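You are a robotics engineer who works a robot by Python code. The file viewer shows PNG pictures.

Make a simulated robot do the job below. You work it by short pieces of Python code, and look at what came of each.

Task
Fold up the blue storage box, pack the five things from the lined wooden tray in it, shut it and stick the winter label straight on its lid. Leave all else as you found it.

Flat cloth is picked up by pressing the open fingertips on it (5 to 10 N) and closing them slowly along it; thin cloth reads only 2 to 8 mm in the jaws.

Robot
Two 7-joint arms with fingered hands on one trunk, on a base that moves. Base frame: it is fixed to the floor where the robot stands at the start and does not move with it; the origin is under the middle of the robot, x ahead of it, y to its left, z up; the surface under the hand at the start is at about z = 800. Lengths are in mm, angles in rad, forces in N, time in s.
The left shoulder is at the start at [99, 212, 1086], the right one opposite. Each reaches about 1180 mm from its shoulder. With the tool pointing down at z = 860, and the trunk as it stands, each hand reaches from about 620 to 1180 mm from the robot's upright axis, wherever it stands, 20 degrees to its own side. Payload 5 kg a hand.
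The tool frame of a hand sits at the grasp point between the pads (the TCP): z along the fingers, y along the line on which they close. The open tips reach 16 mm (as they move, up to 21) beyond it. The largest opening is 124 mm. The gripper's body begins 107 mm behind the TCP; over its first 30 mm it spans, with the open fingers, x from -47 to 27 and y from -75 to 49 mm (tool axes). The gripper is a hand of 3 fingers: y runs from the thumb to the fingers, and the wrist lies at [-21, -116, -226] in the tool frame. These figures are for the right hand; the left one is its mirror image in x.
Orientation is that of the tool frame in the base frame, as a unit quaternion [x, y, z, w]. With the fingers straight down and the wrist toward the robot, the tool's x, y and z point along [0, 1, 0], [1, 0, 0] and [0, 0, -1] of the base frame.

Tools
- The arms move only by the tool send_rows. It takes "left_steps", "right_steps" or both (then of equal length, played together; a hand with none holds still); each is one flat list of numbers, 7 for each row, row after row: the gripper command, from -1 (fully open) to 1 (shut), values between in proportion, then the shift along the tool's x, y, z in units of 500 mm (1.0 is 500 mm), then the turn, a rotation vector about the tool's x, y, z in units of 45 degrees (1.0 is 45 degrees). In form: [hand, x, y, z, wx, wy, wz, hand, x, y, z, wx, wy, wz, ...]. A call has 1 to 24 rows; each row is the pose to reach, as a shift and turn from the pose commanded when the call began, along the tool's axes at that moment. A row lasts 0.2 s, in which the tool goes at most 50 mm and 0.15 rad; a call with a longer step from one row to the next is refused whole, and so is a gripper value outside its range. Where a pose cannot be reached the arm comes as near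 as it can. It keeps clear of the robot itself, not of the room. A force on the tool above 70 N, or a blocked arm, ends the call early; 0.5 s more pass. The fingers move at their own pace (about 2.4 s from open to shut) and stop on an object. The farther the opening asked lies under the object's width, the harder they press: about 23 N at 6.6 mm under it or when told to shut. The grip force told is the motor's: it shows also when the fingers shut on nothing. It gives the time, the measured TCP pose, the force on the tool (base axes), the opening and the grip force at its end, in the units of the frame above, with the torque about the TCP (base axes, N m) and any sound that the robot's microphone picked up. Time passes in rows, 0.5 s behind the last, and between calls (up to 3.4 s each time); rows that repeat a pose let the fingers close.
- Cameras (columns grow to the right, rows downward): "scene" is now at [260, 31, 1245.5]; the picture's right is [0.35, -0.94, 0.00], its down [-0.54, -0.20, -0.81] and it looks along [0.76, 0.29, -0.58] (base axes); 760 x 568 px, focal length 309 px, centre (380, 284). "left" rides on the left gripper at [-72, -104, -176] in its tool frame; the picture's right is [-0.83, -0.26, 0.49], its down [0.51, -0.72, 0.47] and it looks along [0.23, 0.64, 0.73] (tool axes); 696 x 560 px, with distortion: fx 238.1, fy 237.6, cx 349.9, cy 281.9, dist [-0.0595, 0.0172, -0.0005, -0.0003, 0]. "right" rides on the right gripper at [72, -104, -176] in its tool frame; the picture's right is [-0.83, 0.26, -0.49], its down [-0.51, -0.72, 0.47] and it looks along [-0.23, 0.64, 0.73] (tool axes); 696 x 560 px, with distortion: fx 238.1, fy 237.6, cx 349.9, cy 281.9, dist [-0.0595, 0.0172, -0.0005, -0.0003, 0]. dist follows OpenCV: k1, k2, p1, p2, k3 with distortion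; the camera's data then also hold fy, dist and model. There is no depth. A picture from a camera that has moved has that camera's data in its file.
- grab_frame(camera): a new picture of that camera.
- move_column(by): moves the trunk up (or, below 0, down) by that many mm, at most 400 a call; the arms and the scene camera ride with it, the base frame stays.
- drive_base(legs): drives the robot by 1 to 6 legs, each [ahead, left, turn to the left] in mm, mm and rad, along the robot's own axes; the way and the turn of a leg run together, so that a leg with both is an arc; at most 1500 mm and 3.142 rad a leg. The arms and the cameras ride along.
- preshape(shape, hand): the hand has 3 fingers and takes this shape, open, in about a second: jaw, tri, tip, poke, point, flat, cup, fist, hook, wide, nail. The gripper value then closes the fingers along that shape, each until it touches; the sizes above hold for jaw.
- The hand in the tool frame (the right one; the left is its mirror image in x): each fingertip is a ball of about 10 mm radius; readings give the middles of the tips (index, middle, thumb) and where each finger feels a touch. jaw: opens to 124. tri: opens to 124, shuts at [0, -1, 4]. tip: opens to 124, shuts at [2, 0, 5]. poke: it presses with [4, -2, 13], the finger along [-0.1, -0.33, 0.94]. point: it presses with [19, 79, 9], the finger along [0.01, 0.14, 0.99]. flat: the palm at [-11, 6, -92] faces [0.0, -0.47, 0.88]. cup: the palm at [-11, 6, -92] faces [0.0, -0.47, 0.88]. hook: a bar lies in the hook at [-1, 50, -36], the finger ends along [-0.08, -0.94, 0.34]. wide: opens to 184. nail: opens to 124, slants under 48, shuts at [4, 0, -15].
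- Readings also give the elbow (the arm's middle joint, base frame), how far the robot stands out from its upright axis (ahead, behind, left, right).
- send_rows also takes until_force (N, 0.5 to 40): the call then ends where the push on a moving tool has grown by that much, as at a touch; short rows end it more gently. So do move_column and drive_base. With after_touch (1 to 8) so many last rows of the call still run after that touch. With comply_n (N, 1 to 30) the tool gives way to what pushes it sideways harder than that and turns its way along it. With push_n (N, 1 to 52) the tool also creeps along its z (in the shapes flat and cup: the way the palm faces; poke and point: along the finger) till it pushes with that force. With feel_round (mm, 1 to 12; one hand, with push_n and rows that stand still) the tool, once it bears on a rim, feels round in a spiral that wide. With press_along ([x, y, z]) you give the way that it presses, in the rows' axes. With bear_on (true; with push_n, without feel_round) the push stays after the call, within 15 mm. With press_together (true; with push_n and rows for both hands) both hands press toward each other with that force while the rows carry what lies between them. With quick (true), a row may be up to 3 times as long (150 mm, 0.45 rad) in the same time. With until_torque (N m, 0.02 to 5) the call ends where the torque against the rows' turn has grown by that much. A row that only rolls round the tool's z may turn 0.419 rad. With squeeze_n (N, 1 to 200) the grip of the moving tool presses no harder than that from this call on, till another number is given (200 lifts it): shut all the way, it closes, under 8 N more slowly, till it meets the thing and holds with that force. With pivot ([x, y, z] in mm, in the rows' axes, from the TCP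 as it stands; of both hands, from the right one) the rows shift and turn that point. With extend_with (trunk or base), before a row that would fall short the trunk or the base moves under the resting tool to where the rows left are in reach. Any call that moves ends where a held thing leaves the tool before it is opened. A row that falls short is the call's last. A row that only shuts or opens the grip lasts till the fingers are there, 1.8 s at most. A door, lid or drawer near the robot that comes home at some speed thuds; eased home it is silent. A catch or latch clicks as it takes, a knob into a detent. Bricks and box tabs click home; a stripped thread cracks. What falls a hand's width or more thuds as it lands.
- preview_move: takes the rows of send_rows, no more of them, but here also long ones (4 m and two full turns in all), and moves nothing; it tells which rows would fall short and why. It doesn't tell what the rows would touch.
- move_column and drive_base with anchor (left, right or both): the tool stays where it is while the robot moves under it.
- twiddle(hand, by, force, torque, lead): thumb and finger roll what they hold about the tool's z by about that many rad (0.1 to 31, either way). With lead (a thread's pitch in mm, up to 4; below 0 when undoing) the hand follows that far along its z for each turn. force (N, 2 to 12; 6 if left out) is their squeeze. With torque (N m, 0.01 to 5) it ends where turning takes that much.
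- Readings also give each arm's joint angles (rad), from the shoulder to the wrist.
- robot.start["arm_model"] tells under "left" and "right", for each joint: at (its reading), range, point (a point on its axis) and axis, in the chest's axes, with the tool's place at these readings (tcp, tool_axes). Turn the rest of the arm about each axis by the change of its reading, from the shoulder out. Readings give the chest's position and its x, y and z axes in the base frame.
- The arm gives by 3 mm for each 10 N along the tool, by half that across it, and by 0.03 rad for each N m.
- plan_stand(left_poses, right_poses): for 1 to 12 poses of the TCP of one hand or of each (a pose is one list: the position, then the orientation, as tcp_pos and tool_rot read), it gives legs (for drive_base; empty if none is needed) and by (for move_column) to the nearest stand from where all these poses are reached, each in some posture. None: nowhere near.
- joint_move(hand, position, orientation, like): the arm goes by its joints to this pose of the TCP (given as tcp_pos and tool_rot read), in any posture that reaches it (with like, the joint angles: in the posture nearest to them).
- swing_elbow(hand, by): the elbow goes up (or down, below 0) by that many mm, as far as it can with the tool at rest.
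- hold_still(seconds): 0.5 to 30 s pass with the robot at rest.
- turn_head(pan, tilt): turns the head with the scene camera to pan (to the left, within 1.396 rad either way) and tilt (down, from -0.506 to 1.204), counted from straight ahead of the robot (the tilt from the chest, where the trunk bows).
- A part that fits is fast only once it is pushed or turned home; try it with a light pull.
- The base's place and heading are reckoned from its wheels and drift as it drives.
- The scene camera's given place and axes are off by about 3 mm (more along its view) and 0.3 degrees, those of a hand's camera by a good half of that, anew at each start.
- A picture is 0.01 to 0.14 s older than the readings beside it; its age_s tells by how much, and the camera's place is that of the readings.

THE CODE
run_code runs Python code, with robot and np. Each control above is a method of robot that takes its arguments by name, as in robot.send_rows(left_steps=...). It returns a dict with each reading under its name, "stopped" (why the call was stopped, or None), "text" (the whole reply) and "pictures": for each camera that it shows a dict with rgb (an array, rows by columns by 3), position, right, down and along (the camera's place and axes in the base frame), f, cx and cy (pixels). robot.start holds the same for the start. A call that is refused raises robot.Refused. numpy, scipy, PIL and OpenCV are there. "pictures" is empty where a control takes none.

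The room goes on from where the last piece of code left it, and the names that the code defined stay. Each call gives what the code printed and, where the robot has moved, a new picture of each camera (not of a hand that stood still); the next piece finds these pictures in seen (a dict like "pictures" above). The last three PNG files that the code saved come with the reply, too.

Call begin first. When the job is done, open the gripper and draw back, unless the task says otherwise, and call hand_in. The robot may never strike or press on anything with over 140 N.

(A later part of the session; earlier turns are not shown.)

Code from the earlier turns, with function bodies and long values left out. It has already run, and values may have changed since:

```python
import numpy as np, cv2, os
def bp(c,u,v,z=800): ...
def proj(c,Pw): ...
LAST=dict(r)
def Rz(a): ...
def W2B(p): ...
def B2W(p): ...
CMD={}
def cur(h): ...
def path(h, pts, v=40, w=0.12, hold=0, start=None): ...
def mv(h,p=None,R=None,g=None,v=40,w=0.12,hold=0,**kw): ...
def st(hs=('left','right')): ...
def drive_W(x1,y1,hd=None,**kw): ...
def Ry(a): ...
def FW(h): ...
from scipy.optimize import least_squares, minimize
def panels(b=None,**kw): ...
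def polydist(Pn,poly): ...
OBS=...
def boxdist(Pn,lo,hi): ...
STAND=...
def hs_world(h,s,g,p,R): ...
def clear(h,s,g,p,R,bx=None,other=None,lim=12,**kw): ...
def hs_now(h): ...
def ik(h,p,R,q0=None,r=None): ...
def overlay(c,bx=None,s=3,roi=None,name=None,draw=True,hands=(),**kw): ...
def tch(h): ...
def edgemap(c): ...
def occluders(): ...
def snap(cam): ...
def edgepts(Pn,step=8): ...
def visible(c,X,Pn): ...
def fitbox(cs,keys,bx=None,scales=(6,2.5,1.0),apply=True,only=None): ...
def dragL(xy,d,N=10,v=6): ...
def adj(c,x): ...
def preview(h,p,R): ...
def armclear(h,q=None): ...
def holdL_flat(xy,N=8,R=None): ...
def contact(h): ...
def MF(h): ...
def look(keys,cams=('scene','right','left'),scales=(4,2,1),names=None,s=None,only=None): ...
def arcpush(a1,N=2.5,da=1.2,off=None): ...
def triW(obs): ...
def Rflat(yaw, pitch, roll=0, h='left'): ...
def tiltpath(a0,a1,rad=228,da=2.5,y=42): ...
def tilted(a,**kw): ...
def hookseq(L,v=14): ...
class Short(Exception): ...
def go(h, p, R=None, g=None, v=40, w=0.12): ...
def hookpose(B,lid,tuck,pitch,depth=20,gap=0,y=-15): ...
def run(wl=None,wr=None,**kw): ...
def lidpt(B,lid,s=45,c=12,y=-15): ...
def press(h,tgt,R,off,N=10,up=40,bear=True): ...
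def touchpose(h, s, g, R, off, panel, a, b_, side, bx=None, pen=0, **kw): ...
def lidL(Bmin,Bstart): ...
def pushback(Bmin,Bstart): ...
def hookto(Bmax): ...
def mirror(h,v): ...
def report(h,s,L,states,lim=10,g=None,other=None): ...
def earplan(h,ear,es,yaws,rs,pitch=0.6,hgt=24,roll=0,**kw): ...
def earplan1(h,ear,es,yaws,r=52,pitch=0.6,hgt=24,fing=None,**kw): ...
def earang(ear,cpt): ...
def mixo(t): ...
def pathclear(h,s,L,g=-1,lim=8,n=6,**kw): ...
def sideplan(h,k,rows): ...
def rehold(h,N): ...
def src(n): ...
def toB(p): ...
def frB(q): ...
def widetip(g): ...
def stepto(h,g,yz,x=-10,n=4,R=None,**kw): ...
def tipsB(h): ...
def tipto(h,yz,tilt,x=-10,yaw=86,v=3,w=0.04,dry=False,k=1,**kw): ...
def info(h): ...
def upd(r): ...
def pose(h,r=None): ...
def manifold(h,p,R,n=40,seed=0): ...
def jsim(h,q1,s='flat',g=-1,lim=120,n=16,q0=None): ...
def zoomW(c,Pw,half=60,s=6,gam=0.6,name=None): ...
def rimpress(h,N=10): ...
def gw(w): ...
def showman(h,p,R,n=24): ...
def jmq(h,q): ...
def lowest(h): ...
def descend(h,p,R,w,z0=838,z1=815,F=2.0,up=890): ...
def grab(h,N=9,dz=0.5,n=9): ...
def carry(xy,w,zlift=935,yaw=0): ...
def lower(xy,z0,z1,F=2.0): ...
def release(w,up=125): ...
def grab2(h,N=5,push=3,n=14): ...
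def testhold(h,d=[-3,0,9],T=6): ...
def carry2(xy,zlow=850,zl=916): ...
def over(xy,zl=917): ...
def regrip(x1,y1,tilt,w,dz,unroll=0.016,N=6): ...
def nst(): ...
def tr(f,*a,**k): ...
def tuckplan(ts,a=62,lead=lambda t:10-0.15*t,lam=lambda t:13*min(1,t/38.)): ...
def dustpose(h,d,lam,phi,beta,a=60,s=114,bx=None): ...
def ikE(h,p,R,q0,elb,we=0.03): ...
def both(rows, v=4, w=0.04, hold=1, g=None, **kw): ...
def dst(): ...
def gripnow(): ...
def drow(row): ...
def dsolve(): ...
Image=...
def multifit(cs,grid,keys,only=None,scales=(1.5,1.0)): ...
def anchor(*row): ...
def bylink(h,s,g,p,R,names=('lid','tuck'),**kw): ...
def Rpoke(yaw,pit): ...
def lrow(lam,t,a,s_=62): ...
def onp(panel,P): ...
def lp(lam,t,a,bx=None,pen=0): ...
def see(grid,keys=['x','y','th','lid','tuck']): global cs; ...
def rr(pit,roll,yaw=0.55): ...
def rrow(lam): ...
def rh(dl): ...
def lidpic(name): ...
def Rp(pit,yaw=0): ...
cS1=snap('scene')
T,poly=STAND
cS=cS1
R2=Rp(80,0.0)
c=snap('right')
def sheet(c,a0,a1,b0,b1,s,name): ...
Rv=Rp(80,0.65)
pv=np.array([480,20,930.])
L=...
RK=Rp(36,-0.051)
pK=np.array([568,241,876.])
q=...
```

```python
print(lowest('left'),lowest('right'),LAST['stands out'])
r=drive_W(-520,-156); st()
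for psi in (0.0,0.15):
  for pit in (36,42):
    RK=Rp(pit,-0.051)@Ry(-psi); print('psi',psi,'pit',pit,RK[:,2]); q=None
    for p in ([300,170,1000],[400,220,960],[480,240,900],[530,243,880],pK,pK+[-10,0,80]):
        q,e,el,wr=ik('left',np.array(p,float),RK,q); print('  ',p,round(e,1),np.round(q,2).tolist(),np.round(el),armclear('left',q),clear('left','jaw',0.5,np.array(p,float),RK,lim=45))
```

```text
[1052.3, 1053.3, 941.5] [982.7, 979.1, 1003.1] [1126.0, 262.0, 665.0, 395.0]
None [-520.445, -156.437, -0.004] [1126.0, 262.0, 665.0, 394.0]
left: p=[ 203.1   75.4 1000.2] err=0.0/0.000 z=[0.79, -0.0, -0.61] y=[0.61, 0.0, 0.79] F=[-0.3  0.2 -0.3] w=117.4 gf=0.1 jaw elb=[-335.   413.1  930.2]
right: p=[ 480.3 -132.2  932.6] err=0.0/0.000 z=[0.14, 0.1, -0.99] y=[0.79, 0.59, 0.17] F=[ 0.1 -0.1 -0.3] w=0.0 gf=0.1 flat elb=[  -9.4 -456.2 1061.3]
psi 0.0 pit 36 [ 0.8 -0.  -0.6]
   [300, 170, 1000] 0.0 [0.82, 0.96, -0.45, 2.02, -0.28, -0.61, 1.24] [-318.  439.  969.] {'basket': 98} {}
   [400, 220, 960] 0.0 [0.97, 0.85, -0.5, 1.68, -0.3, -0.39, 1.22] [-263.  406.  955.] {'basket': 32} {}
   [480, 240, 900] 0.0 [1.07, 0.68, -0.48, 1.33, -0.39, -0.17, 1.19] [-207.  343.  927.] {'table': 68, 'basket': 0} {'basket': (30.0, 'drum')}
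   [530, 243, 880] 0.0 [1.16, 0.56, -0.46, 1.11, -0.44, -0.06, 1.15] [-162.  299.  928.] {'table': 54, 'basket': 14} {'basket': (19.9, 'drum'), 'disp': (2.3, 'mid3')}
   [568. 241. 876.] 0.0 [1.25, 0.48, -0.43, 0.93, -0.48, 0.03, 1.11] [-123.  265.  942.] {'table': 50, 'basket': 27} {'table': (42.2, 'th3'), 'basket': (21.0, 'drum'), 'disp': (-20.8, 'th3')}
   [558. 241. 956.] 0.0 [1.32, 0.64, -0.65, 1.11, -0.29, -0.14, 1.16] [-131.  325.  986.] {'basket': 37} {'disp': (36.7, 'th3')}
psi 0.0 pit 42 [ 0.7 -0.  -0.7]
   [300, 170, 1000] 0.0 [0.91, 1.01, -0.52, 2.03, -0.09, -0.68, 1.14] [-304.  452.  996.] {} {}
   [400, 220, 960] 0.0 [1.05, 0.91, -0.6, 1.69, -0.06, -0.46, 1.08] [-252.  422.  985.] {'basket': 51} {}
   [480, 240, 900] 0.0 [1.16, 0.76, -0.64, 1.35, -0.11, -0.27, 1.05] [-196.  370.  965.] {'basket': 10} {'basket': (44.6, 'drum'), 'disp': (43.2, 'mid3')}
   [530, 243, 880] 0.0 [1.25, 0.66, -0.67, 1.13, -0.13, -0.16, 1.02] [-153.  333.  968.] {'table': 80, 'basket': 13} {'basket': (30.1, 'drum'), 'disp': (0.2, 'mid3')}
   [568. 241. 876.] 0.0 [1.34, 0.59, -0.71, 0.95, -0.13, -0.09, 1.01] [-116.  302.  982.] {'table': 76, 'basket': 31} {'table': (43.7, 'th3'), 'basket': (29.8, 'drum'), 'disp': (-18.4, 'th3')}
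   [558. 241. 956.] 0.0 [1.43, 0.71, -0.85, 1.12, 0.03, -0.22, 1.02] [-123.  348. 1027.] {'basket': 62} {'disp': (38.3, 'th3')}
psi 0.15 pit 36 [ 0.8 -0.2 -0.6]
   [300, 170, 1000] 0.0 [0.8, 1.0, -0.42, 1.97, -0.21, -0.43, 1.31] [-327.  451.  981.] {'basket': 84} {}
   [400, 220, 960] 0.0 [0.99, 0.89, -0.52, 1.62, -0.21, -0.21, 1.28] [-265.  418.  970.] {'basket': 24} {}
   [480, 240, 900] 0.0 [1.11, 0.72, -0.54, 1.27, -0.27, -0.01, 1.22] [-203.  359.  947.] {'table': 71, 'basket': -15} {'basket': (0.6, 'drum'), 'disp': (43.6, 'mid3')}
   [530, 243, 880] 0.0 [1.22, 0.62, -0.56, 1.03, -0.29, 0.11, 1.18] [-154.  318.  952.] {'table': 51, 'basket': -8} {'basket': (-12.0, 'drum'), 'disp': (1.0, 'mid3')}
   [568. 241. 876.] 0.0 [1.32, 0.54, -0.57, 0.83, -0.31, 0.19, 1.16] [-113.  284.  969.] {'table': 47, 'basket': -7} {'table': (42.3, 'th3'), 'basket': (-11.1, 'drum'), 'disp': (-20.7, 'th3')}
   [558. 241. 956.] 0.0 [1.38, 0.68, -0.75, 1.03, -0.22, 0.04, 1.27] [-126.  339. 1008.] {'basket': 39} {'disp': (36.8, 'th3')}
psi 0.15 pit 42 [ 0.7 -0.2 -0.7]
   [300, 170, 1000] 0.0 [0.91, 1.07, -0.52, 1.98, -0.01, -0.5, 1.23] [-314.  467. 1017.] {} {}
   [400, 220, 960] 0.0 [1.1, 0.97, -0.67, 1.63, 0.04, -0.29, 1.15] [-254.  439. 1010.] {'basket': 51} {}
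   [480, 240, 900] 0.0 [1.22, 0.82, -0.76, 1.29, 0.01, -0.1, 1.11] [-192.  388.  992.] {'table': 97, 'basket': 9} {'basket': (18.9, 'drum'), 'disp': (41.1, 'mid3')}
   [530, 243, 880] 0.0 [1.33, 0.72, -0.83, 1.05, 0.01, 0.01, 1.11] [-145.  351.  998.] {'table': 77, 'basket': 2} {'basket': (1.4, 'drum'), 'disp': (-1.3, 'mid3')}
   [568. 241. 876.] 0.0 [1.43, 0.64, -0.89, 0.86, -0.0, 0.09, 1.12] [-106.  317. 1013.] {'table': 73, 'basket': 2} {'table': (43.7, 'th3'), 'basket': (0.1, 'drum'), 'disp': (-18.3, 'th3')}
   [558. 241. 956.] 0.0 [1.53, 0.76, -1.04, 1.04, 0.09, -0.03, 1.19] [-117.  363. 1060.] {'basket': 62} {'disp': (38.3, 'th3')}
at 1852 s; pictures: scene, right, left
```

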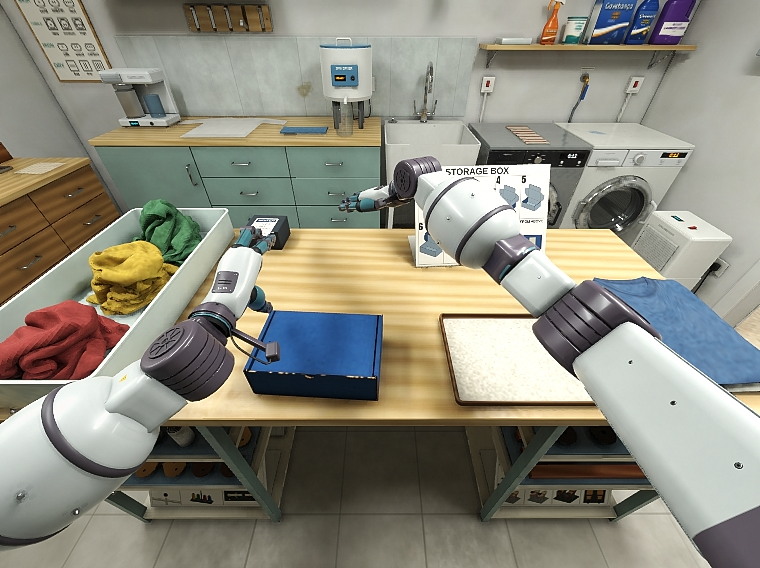

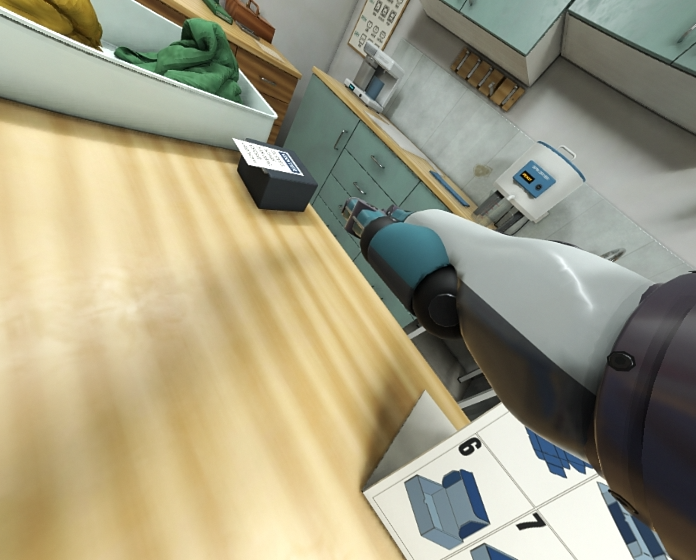

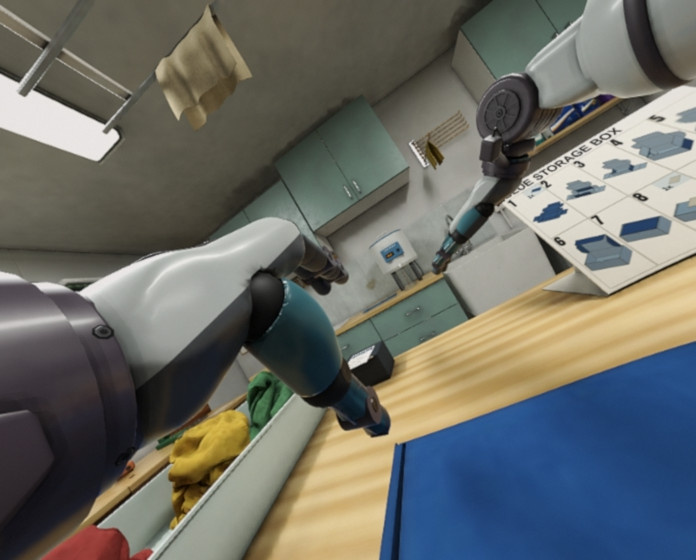

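```python
OBS['disp']=((585,170,799),(706,300,868))
for psi in (0.2,0.3):
  for pit in (36,40):
    RK=Rp(pit,-0.051)@Ry(psi); print('psi',psi,'pit',pit,RK[:,2]); q=None
    for p in ([320,150,1000],[430,205,960],[500,235,900],[535,243,880],pK,pK+[-10,0,80]):
        q,e,el,wr=ik('left',np.array(p,float),RK,q); print('  ',p,round(e,1),np.round(q,2).tolist(),np.round(el),armclear('left',q),clear('left','jaw',0.5,np.array(p,float),RK,lim=45))
```

```text
psi 0.2 pit 36 [ 0.8  0.2 -0.6]
   [320, 150, 1000] 0.0 [0.91, 0.83, -0.53, 2.01, -0.39, -0.85, 1.1] [-276.  398.  938.] {} {}
   [430, 205, 960] 0.0 [1.04, 0.74, -0.55, 1.64, -0.43, -0.59, 1.14] [-225.  365.  935.] {'basket': 48} {}
   [500, 235, 900] 0.0 [1.1, 0.59, -0.49, 1.32, -0.61, -0.37, 1.21] [-185.  309.  915.] {'table': 61, 'basket': 32} {}
   [535, 243, 880] 0.0 [1.14, 0.5, -0.42, 1.15, -0.73, -0.25, 1.23] [-157.  271.  912.] {'table': 50, 'basket': 45} {'disp': (31.7, 'idx3')}
   [568. 241. 876.] 0.0 [1.21, 0.41, -0.34, 0.99, -0.84, -0.16, 1.24] [-126.  233.  919.] {'table': 50, 'basket': 69} {'table': (42.3, 'th3'), 'disp': (14.7, 'idx3')}
   [558. 241. 956.] 0.0 [1.28, 0.57, -0.57, 1.17, -0.48, -0.34, 1.13] [-130.  299.  962.] {'basket': 46} {}
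psi 0.2 pit 40 [ 0.8  0.2 -0.6]
   [320, 150, 1000] 0.0 [0.96, 0.85, -0.56, 2.02, -0.27, -0.89, 1.04] [-267.  404.  951.] {} {}
   [430, 205, 960] 0.0 [1.08, 0.76, -0.58, 1.65, -0.29, -0.64, 1.04] [-218.  373.  949.] {'basket': 52} {}
   [500, 235, 900] 0.0 [1.14, 0.63, -0.56, 1.33, -0.41, -0.42, 1.08] [-179.  324.  934.] {'table': 78, 'basket': 29} {}
   [535, 243, 880] 0.0 [1.19, 0.56, -0.53, 1.16, -0.49, -0.32, 1.1] [-152.  293.  933.] {'table': 70, 'basket': 35} {'disp': (29.9, 'idx3')}
   [568. 241. 876.] 0.0 [1.25, 0.48, -0.5, 1.01, -0.55, -0.25, 1.1] [-122.  262.  942.] {'table': 68, 'basket': 54} {'table': (43.2, 'th3'), 'disp': (13.3, 'idx3')}
   [558. 241. 956.] 0.0 [1.33, 0.61, -0.65, 1.18, -0.29, -0.39, 1.01] [-124.  312.  982.] {'basket': 51} {}
psi 0.3 pit 36 [ 0.8  0.3 -0.6]
   [320, 150, 1000] 0.0 [0.93, 0.79, -0.56, 2.01, -0.46, -0.95, 1.06] [-266.  383.  927.] {} {}
   [430, 205, 960] 0.0 [1.05, 0.71, -0.57, 1.65, -0.51, -0.69, 1.12] [-218.  353.  929.] {'table': 97, 'basket': 56} {}
   [500, 235, 900] 0.0 [1.11, 0.58, -0.53, 1.33, -0.7, -0.48, 1.24] [-180.  304.  916.] {'table': 60, 'basket': 42} {}
   [535, 243, 880] 0.0 [1.16, 0.5, -0.5, 1.16, -0.84, -0.38, 1.32] [-153.  272.  917.] {'table': 52, 'basket': 52} {'disp': (31.0, 'idx3')}
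   [568. 241. 876.] 0.0 [1.23, 0.43, -0.46, 1.0, -0.98, -0.31, 1.41] [-123.  242.  927.] {'table': 48, 'basket': 71} {'table': (42.3, 'th3'), 'disp': (14.3, 'idx3')}
   [558. 241. 956.] 0.0 [1.29, 0.57, -0.62, 1.18, -0.6, -0.45, 1.2] [-125.  295.  964.] {'basket': 54} {}
psi 0.3 pit 40 [ 0.7  0.3 -0.6]
   [320, 150, 1000] 0.0 [0.97, 0.81, -0.58, 2.02, -0.35, -0.99, 0.99] [-256.  389.  939.] {} {}
   [430, 205, 960] 0.0 [1.08, 0.73, -0.59, 1.66, -0.37, -0.74, 1.02] [-211.  360.  941.] {'basket': 58} {}
   [500, 235, 900] 0.0 [1.14, 0.61, -0.57, 1.34, -0.52, -0.52, 1.1] [-174.  314.  930.] {'table': 74, 'basket': 39} {}
   [535, 243, 880] 0.0 [1.19, 0.54, -0.55, 1.17, -0.61, -0.42, 1.15] [-148.  285.  930.] {'table': 67, 'basket': 47} {'disp': (29.2, 'idx3')}
   [568. 241. 876.] 0.0 [1.26, 0.47, -0.53, 1.02, -0.69, -0.35, 1.18] [-119.  255.  940.] {'table': 65, 'basket': 64} {'table': (43.3, 'th3'), 'disp': (12.8, 'idx3')}
   [558. 241. 956.] 0.0 [1.32, 0.58, -0.64, 1.19, -0.41, -0.49, 1.03] [-120.  300.  975.] {'basket': 58} {}
at 1852 s; pictures: none, as the robot has not moved
```

```python
RK=Rp(38,-0.051)@Ry(0.22)
for p in ([320,150,1000],[430,205,960],[490,232,905]):
    mv('left',p,RK,g=0.45,v=25,w=0.08); print(armclear('left'),np.round(B2W(np.array(LAST['left_elbow']))) if 'left_elbow' in LAST else '',FW('left'))
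go('left',[520,243,880],RK,v=12); print(armclear('left'))
go('right',[490,20,925],Rp(78,0.75),v=25); st()
cR2=snap('right'); cL2=snap('left'); cS2=snap('scene')
def labpts(P0,yaw,z=None):
    Q=Rz(yaw); return np.array([np.array(P0)+Q@[a,b,0] for a,b in ((0,40),(120,40),(120,-40),(0,-40))])
LP=np.array([557.6,241.5,868])
def showpts(c,P,Pc,half,s,name,gam=0.7,extra=None):
    u=proj(c,W2B(np.atleast_2d(Pc)))[0]; hx,hy=half; H,W=c['rgb'].shape[:2]
    x0,y0=max(0,int(u[0]-hx)),max(0,int(u[1]-hy)); im=zoomW(c,Pc,half,s,gam)
    for a in proj(c,W2B(np.atleast_2d(P))): cv2.circle(im,tuple(((a-[x0,y0])*s).astype(int)),3,(255,0,0),-1)
    if extra is not None:
        for a in proj(c,W2B(np.atleast_2d(extra))): cv2.circle(im,tuple(((a-[x0,y0])*s).astype(int)),3,(255,255,0),-1)
    Image.fromarray(im).save(name); print(name,'origin',x0,y0,'s',s)
def tips(h):
    p,R=cur(h); return np.array([p+R@np.array(t) for t in LAST[h+'_fingertips']])
showpts(cR2,labpts(LP,-0.051),[570,240,875],(90,75),6,'a.png',extra=tips('left'))
showpts(cL2,labpts(LP,-0.051),[570,230,875],(90,75),6,'b.png',extra=tips('left')); print(tips('left'))
```

```text
{} [-268.  395.  942.] [-0.6  0.1 -0.7]
{'basket': 52} [-222.  363.  938.] [-0.6  0.5  0.2]
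{'table': 71, 'basket': 32} [-190.  323.  924.] [ 1.3  0.1 -0.3]
{'table': 58, 'basket': 36}
left: p=[519.6 241.9 879. ] err=0.8/0.001 z=[0.78, 0.17, -0.6] y=[0.61, -0.03, 0.79] F=[-0.2  0.1  0.2] w=35.3 gf=0.0 jaw elb=[-170.1  293.7  922.8]
right: p=[489.5  21.6 925.6] err=0.0/0.000 z=[0.15, 0.14, -0.98] y=[0.71, 0.67, 0.21] F=[-1.5 -0.6  0.5] w=0.0 gf=0.1 flat elb=[   8.6 -328.  1086.5]
a.png origin 208 142 s 6
b.png origin 285 238 s 6
[[540.7 234.4 896.7]
 [538.3 258.2 899.5]
 [504.3 243.8 854.4]]
at 1863 s; pictures: scene, right, left, a.png, b.png
```

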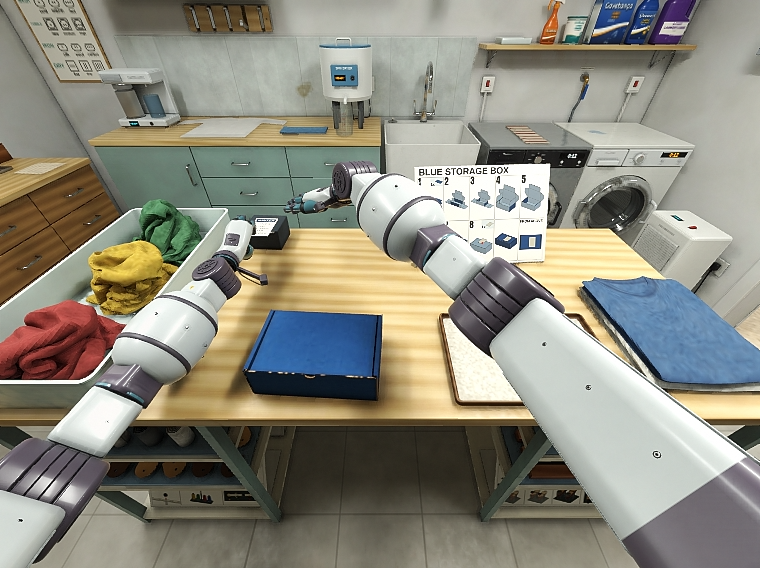

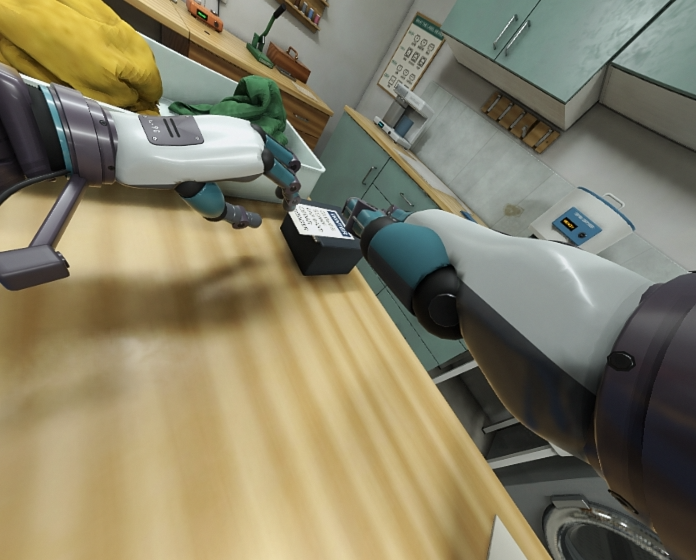

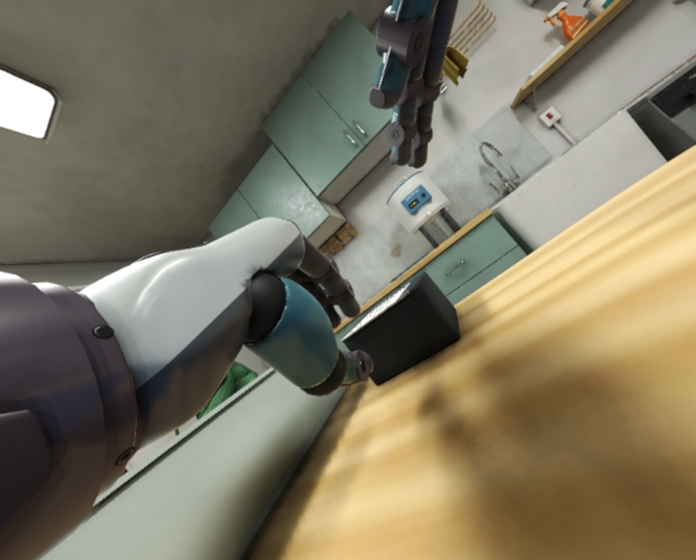

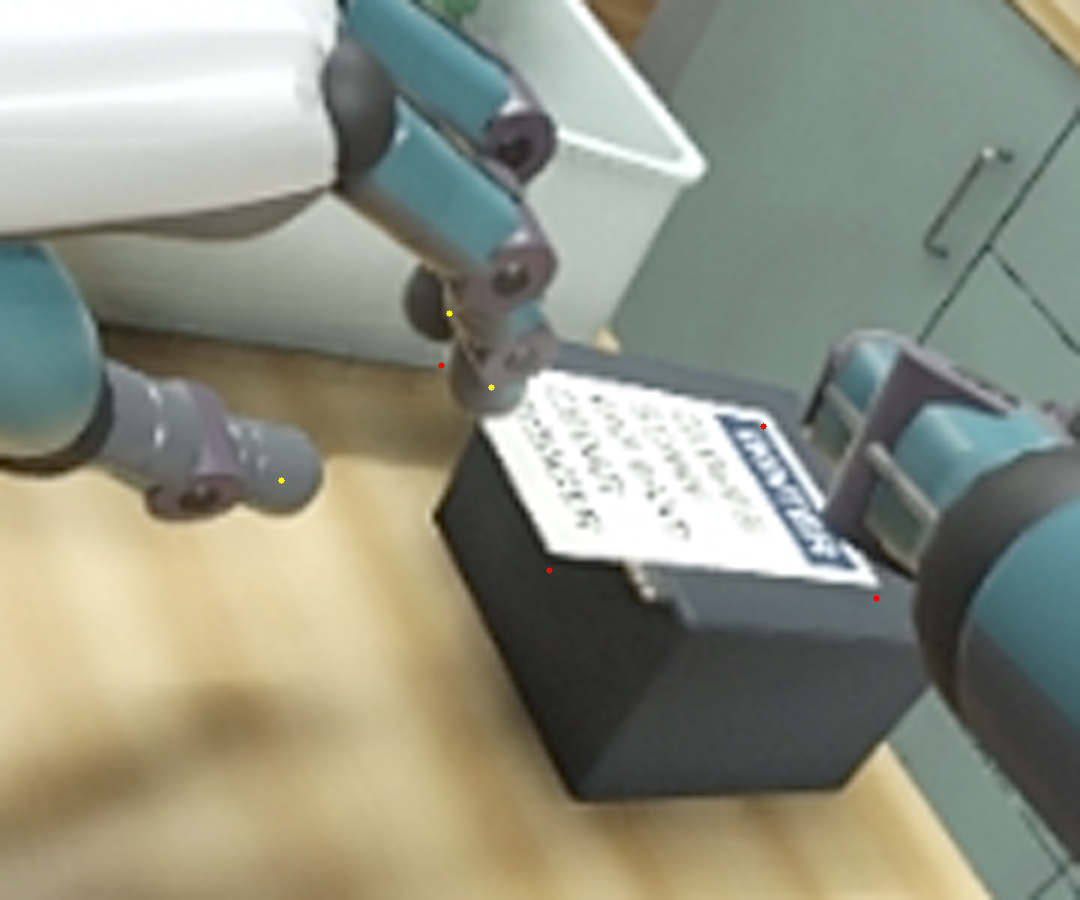

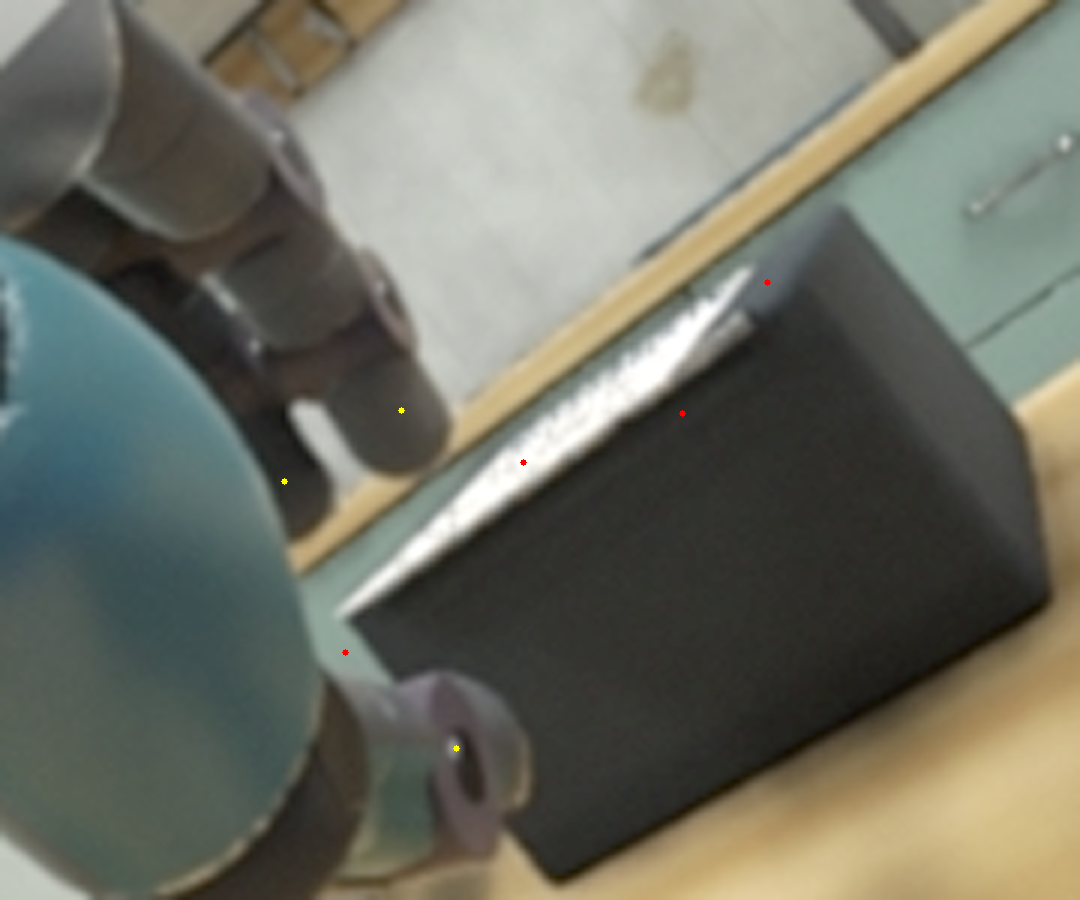

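```python
T_=tips('left')
def uvR(u): return np.array([208+u[0]/6,142+u[1]/6])
def uvL(u): return np.array([285+u[0]/6,238+u[1]/6])
dR=np.mean([uvR((488,378))-proj(cR2,W2B(T_[0:1]))[0],uvR((278,468))-proj(cR2,W2B(T_[2:3]))[0]],0)
dL=uvL((398,420))-proj(cL2,W2B(T_[0:1]))[0]; print(dR,dL)
obs=[(cR2,3,uvR((551,553)),dR),(cR2,2,uvR((880,585)),dR),(cR2,1,uvR((763,410)),dR),(cL2,0,uvL((335,620)),dL),(cL2,3,uvL((664,388)),dL),(cL2,2,uvL((755,263)),dL)]
for k in (0,1):
    f=lambda x:np.concatenate([proj(c,W2B(labpts(x[:3],x[3])[i:i+1]))[0]+k*d-u for c,i,u,d in obs])
    s=least_squares(f,np.r_[LP,-0.05]); print(np.round(s.x,3).tolist(),np.round(s.fun,1))
```

```text
[-0.5 -1.8] [-0.6  1.5]
[555.068, 240.082, 873.825, -0.044] [ 0.5  0.7  0.6  0.2  0.8  0.6 -1.4  1.6  0.3 -0.8 -0.2  0. ]
[554.318, 237.863, 874.384, -0.053] [ 0.1 -0.4  0.7 -0.5  1.  -0.3 -1.1  1.8  0.9 -0.8  0.7  0. ]
at 1863 s; pictures: none, as the robot has not moved
```

```python
LP=np.array([555,239.5,873.5])
mv('left',[535,240,879],RK,v=8)
r=mv('left',[566,238.5,880],RK,v=4,hold=2); print(FW('left'),cur('left')[0],contact('left'))
cR2=snap('right'); cL2=snap('left')
showpts(cR2,labpts(LP,-0.048),[570,240,875],(90,75),6,'a.png',extra=tips('left'))
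showpts(cL2,labpts(LP,-0.048),[570,230,875],(90,75),6,'b.png',extra=tips('left')); print(tips('left'))
```

```text
[-0.   0.5 -0.5] [566.6 240.1 881.4] None
a.png origin 208 142 s 6
b.png origin 271 253 s 6
[[587.7 232.8 899. ]
 [585.1 256.5 901.9]
 [551.2 241.9 856.8]]
at 1866 s; pictures: scene, left, a.png, b.png
```

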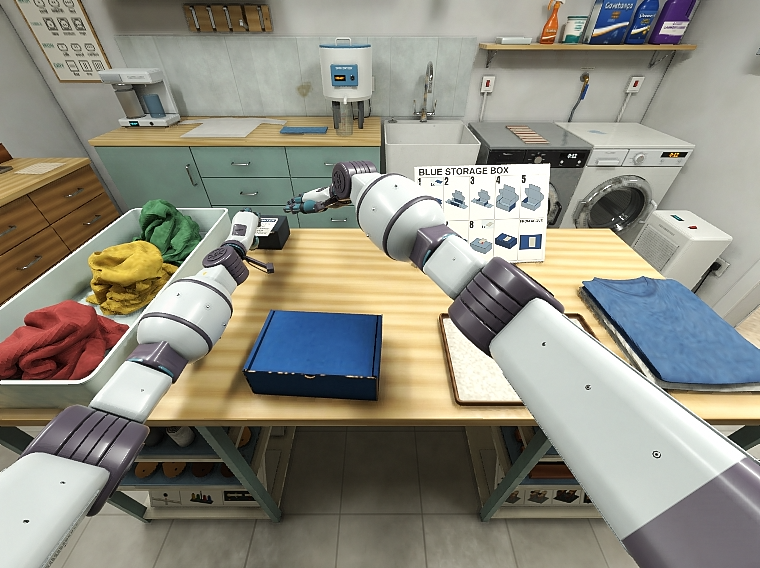

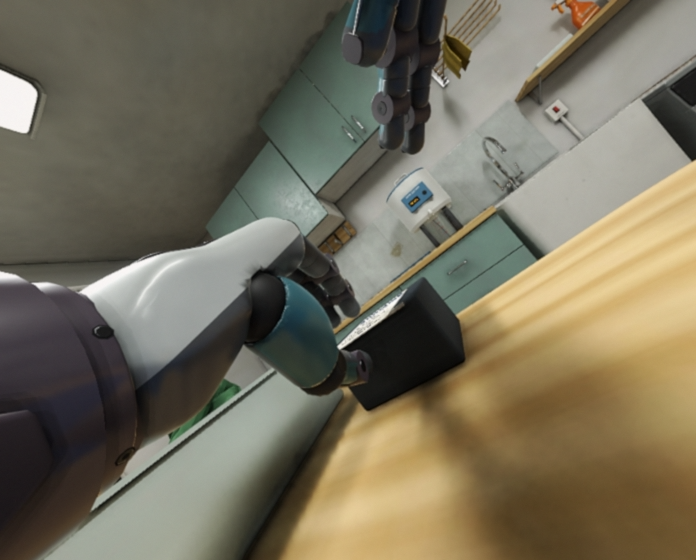

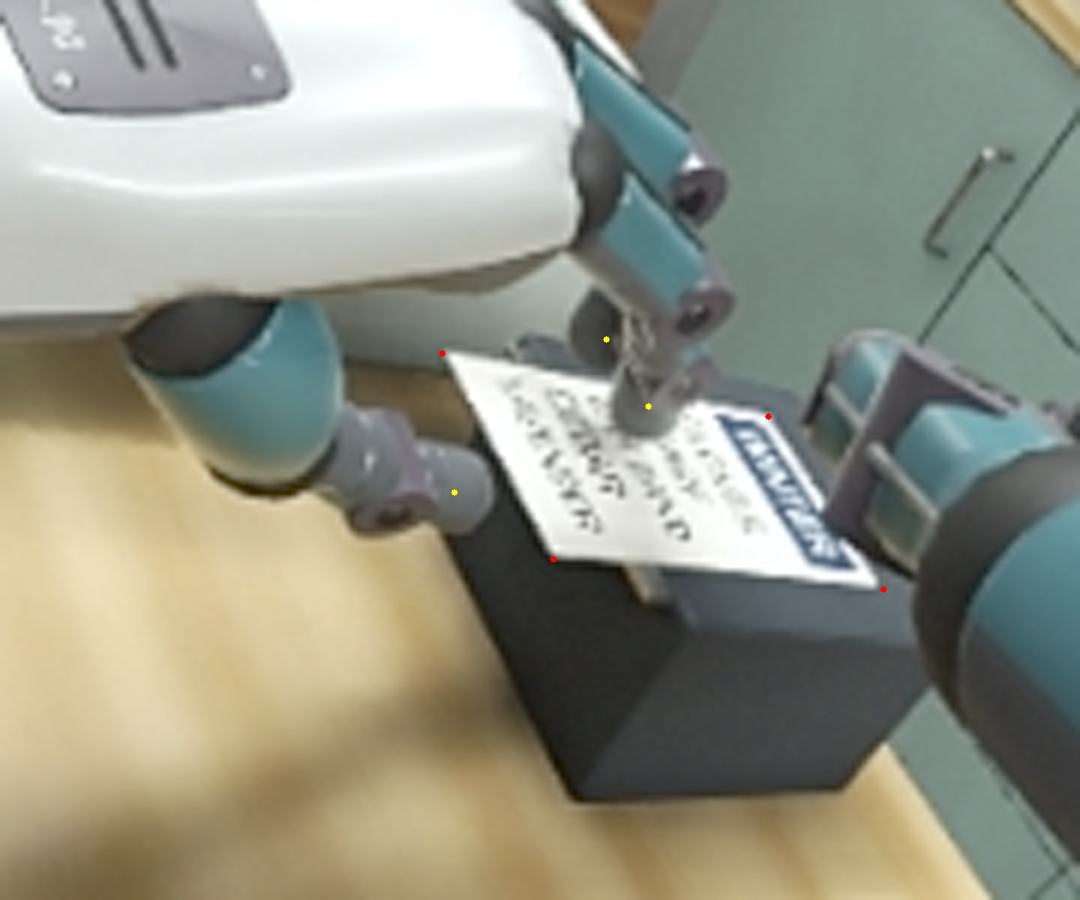

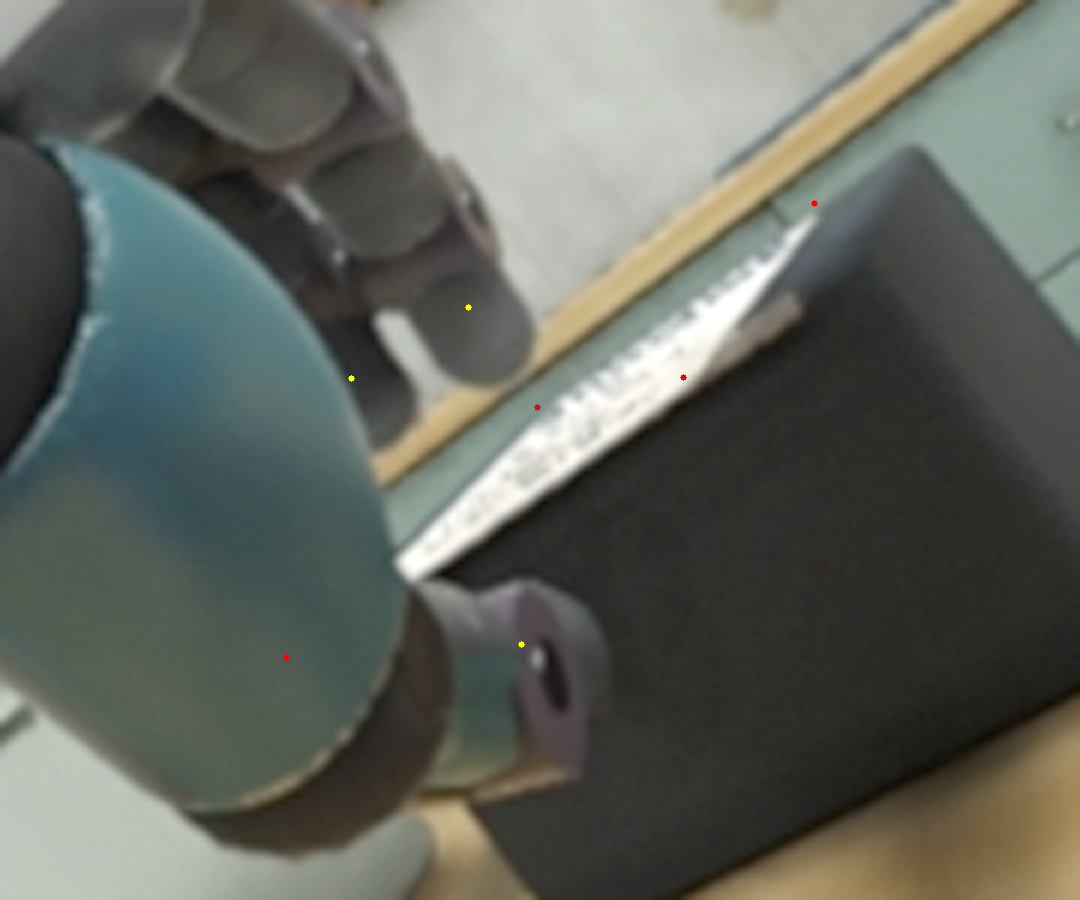

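```python
mv('left',[570,238,881],RK,v=2,hold=1)
for g in (0.65,0.8,1.0):
    mv('left',g=g,hold=3,squeeze_n=8); print(g,FW('left'),LAST['left_grip_width'],LAST['left_grip_force'],LAST.get('left_touch'))
mv('left',hold=4); print(FW('left'),LAST['left_grip_width'],LAST['left_grip_force'],LAST.get('left_touch'))
cR2=snap('right'); cL2=snap('left')
showpts(cR2,labpts(LP,-0.048),[570,240,875],(90,75),6,'a.png',extra=tips('left'))
showpts(cL2,labpts(LP,-0.048),[570,230,875],(90,75),6,'b.png',extra=tips('left')); print(tips('left'))
```

```text
0.65 [0.3 0.9 0.5] 20.9 0.0 None
0.8 [0. 0. 0.] 12.3 0.1 None
1.0 [-0.3 -0.4  2.4] 2.3 8.3 [[-10.0, 6.4, 8.5], [10.8, 6.8, 14.8], [-0.2, -7.8, -8.6]]
[0.6 0.5 1.8] 2.4 8.0 [[-10.0, 6.2, 9.4], [11.1, 7.3, 14.9], [-0.1, -8.1, -9.2]]
a.png origin 208 142 s 6
b.png origin 271 257 s 6
[[580.4 231.9 887.9]
 [575.9 255.6 889.8]
 [563.5 240.4 872.3]]
at 1873 s; pictures: scene, left, a.png, b.png
```

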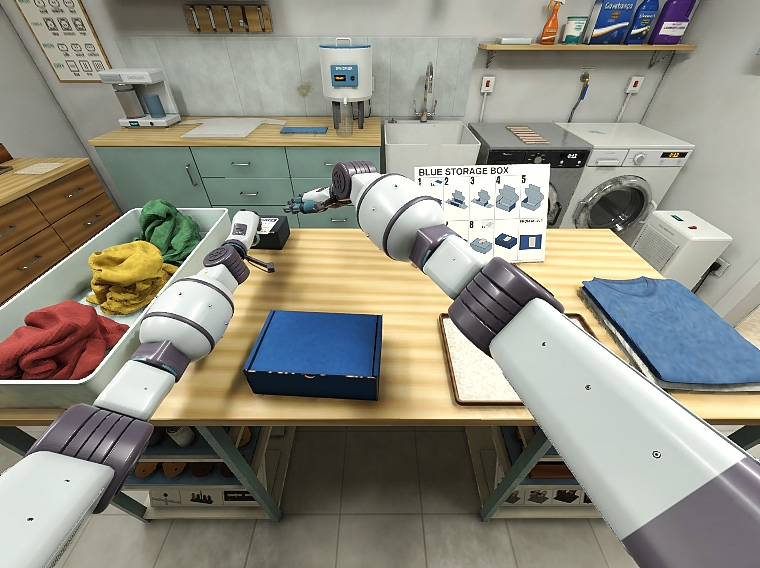

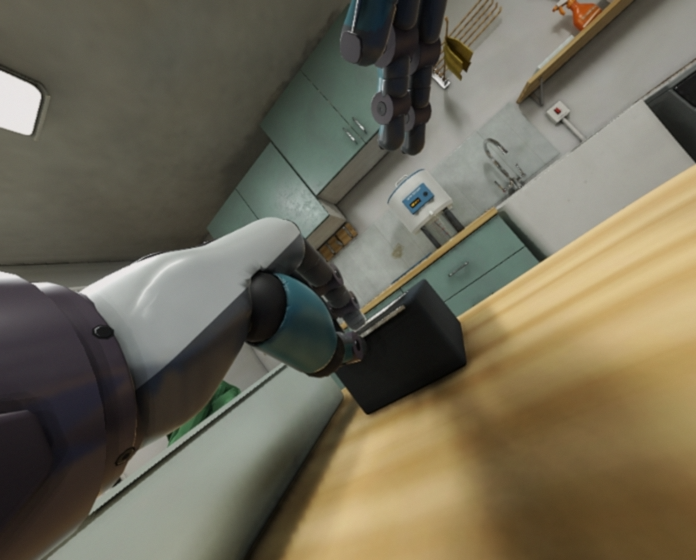

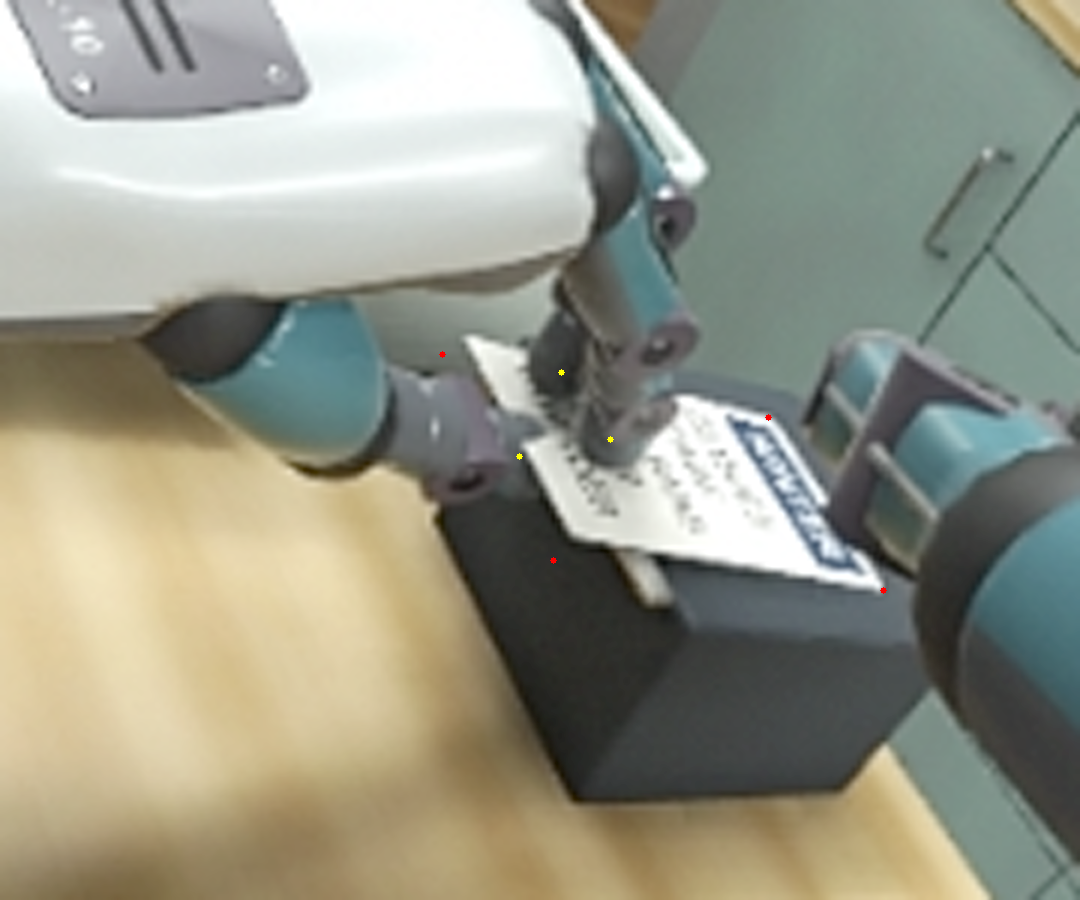

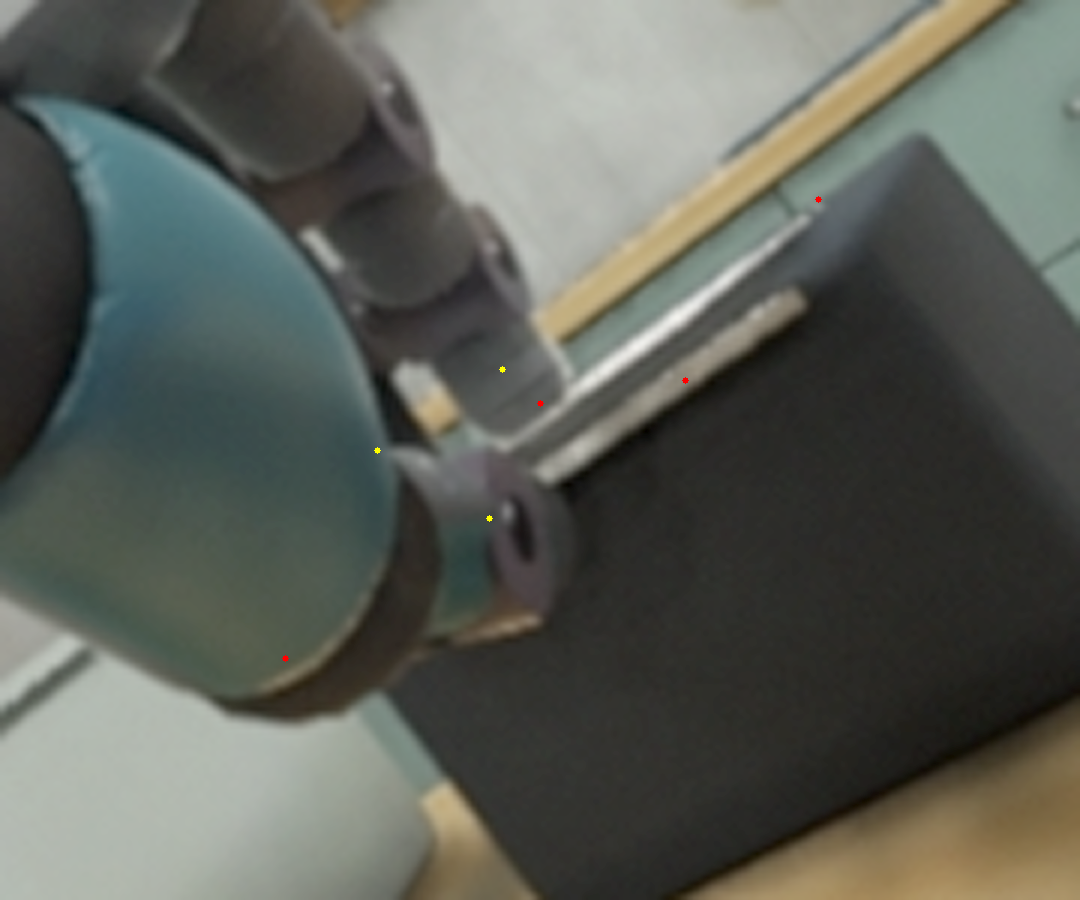

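```python
p0=CMD['left'][0].copy(); ex=Rz(-0.048)[:,0]
def arc(h): return p0+ex*(np.sqrt(107**2-7**2)-np.sqrt(107**2-(7+h)**2))+[0,0,h]
for h in (6,14,24):
    mv('left',arc(h),v=2.5,hold=2); print(h,FW('left'),LAST['left_grip_width'],LAST['left_grip_force'],LAST.get('left_touch'))
cR2=snap('right'); cL2=snap('left')
showpts(cR2,labpts(LP,-0.048),[580,240,885],(90,75),6,'a.png',extra=tips('left'))
showpts(cL2,labpts(LP,-0.048),[570,230,885],(90,75),6,'b.png',extra=tips('left'))
```

```text
6 [-0.6 -0.3  2.1] 2.7 8.1 [[-9.1, 4.6, 9.4], [9.7, 6.8, 13.0], [0.3, -6.6, -8.7]]
14 [-0.6 -0.8  0.7] 2.8 7.7 [[-8.8, 4.5, 8.0], [13.4, 1.7, 9.0], [0.5, -5.5, -7.5]]
24 [ 1.3 -0.3  0.9] 3.4 7.8 [[-7.9, 2.0, 7.1], [13.2, 1.2, 6.9], [-0.2, -1.6, -2.8]]
a.png origin 216 138 s 6
b.png origin 280 269 s 6
at 1877 s; pictures: scene, left, a.png, b.png
```

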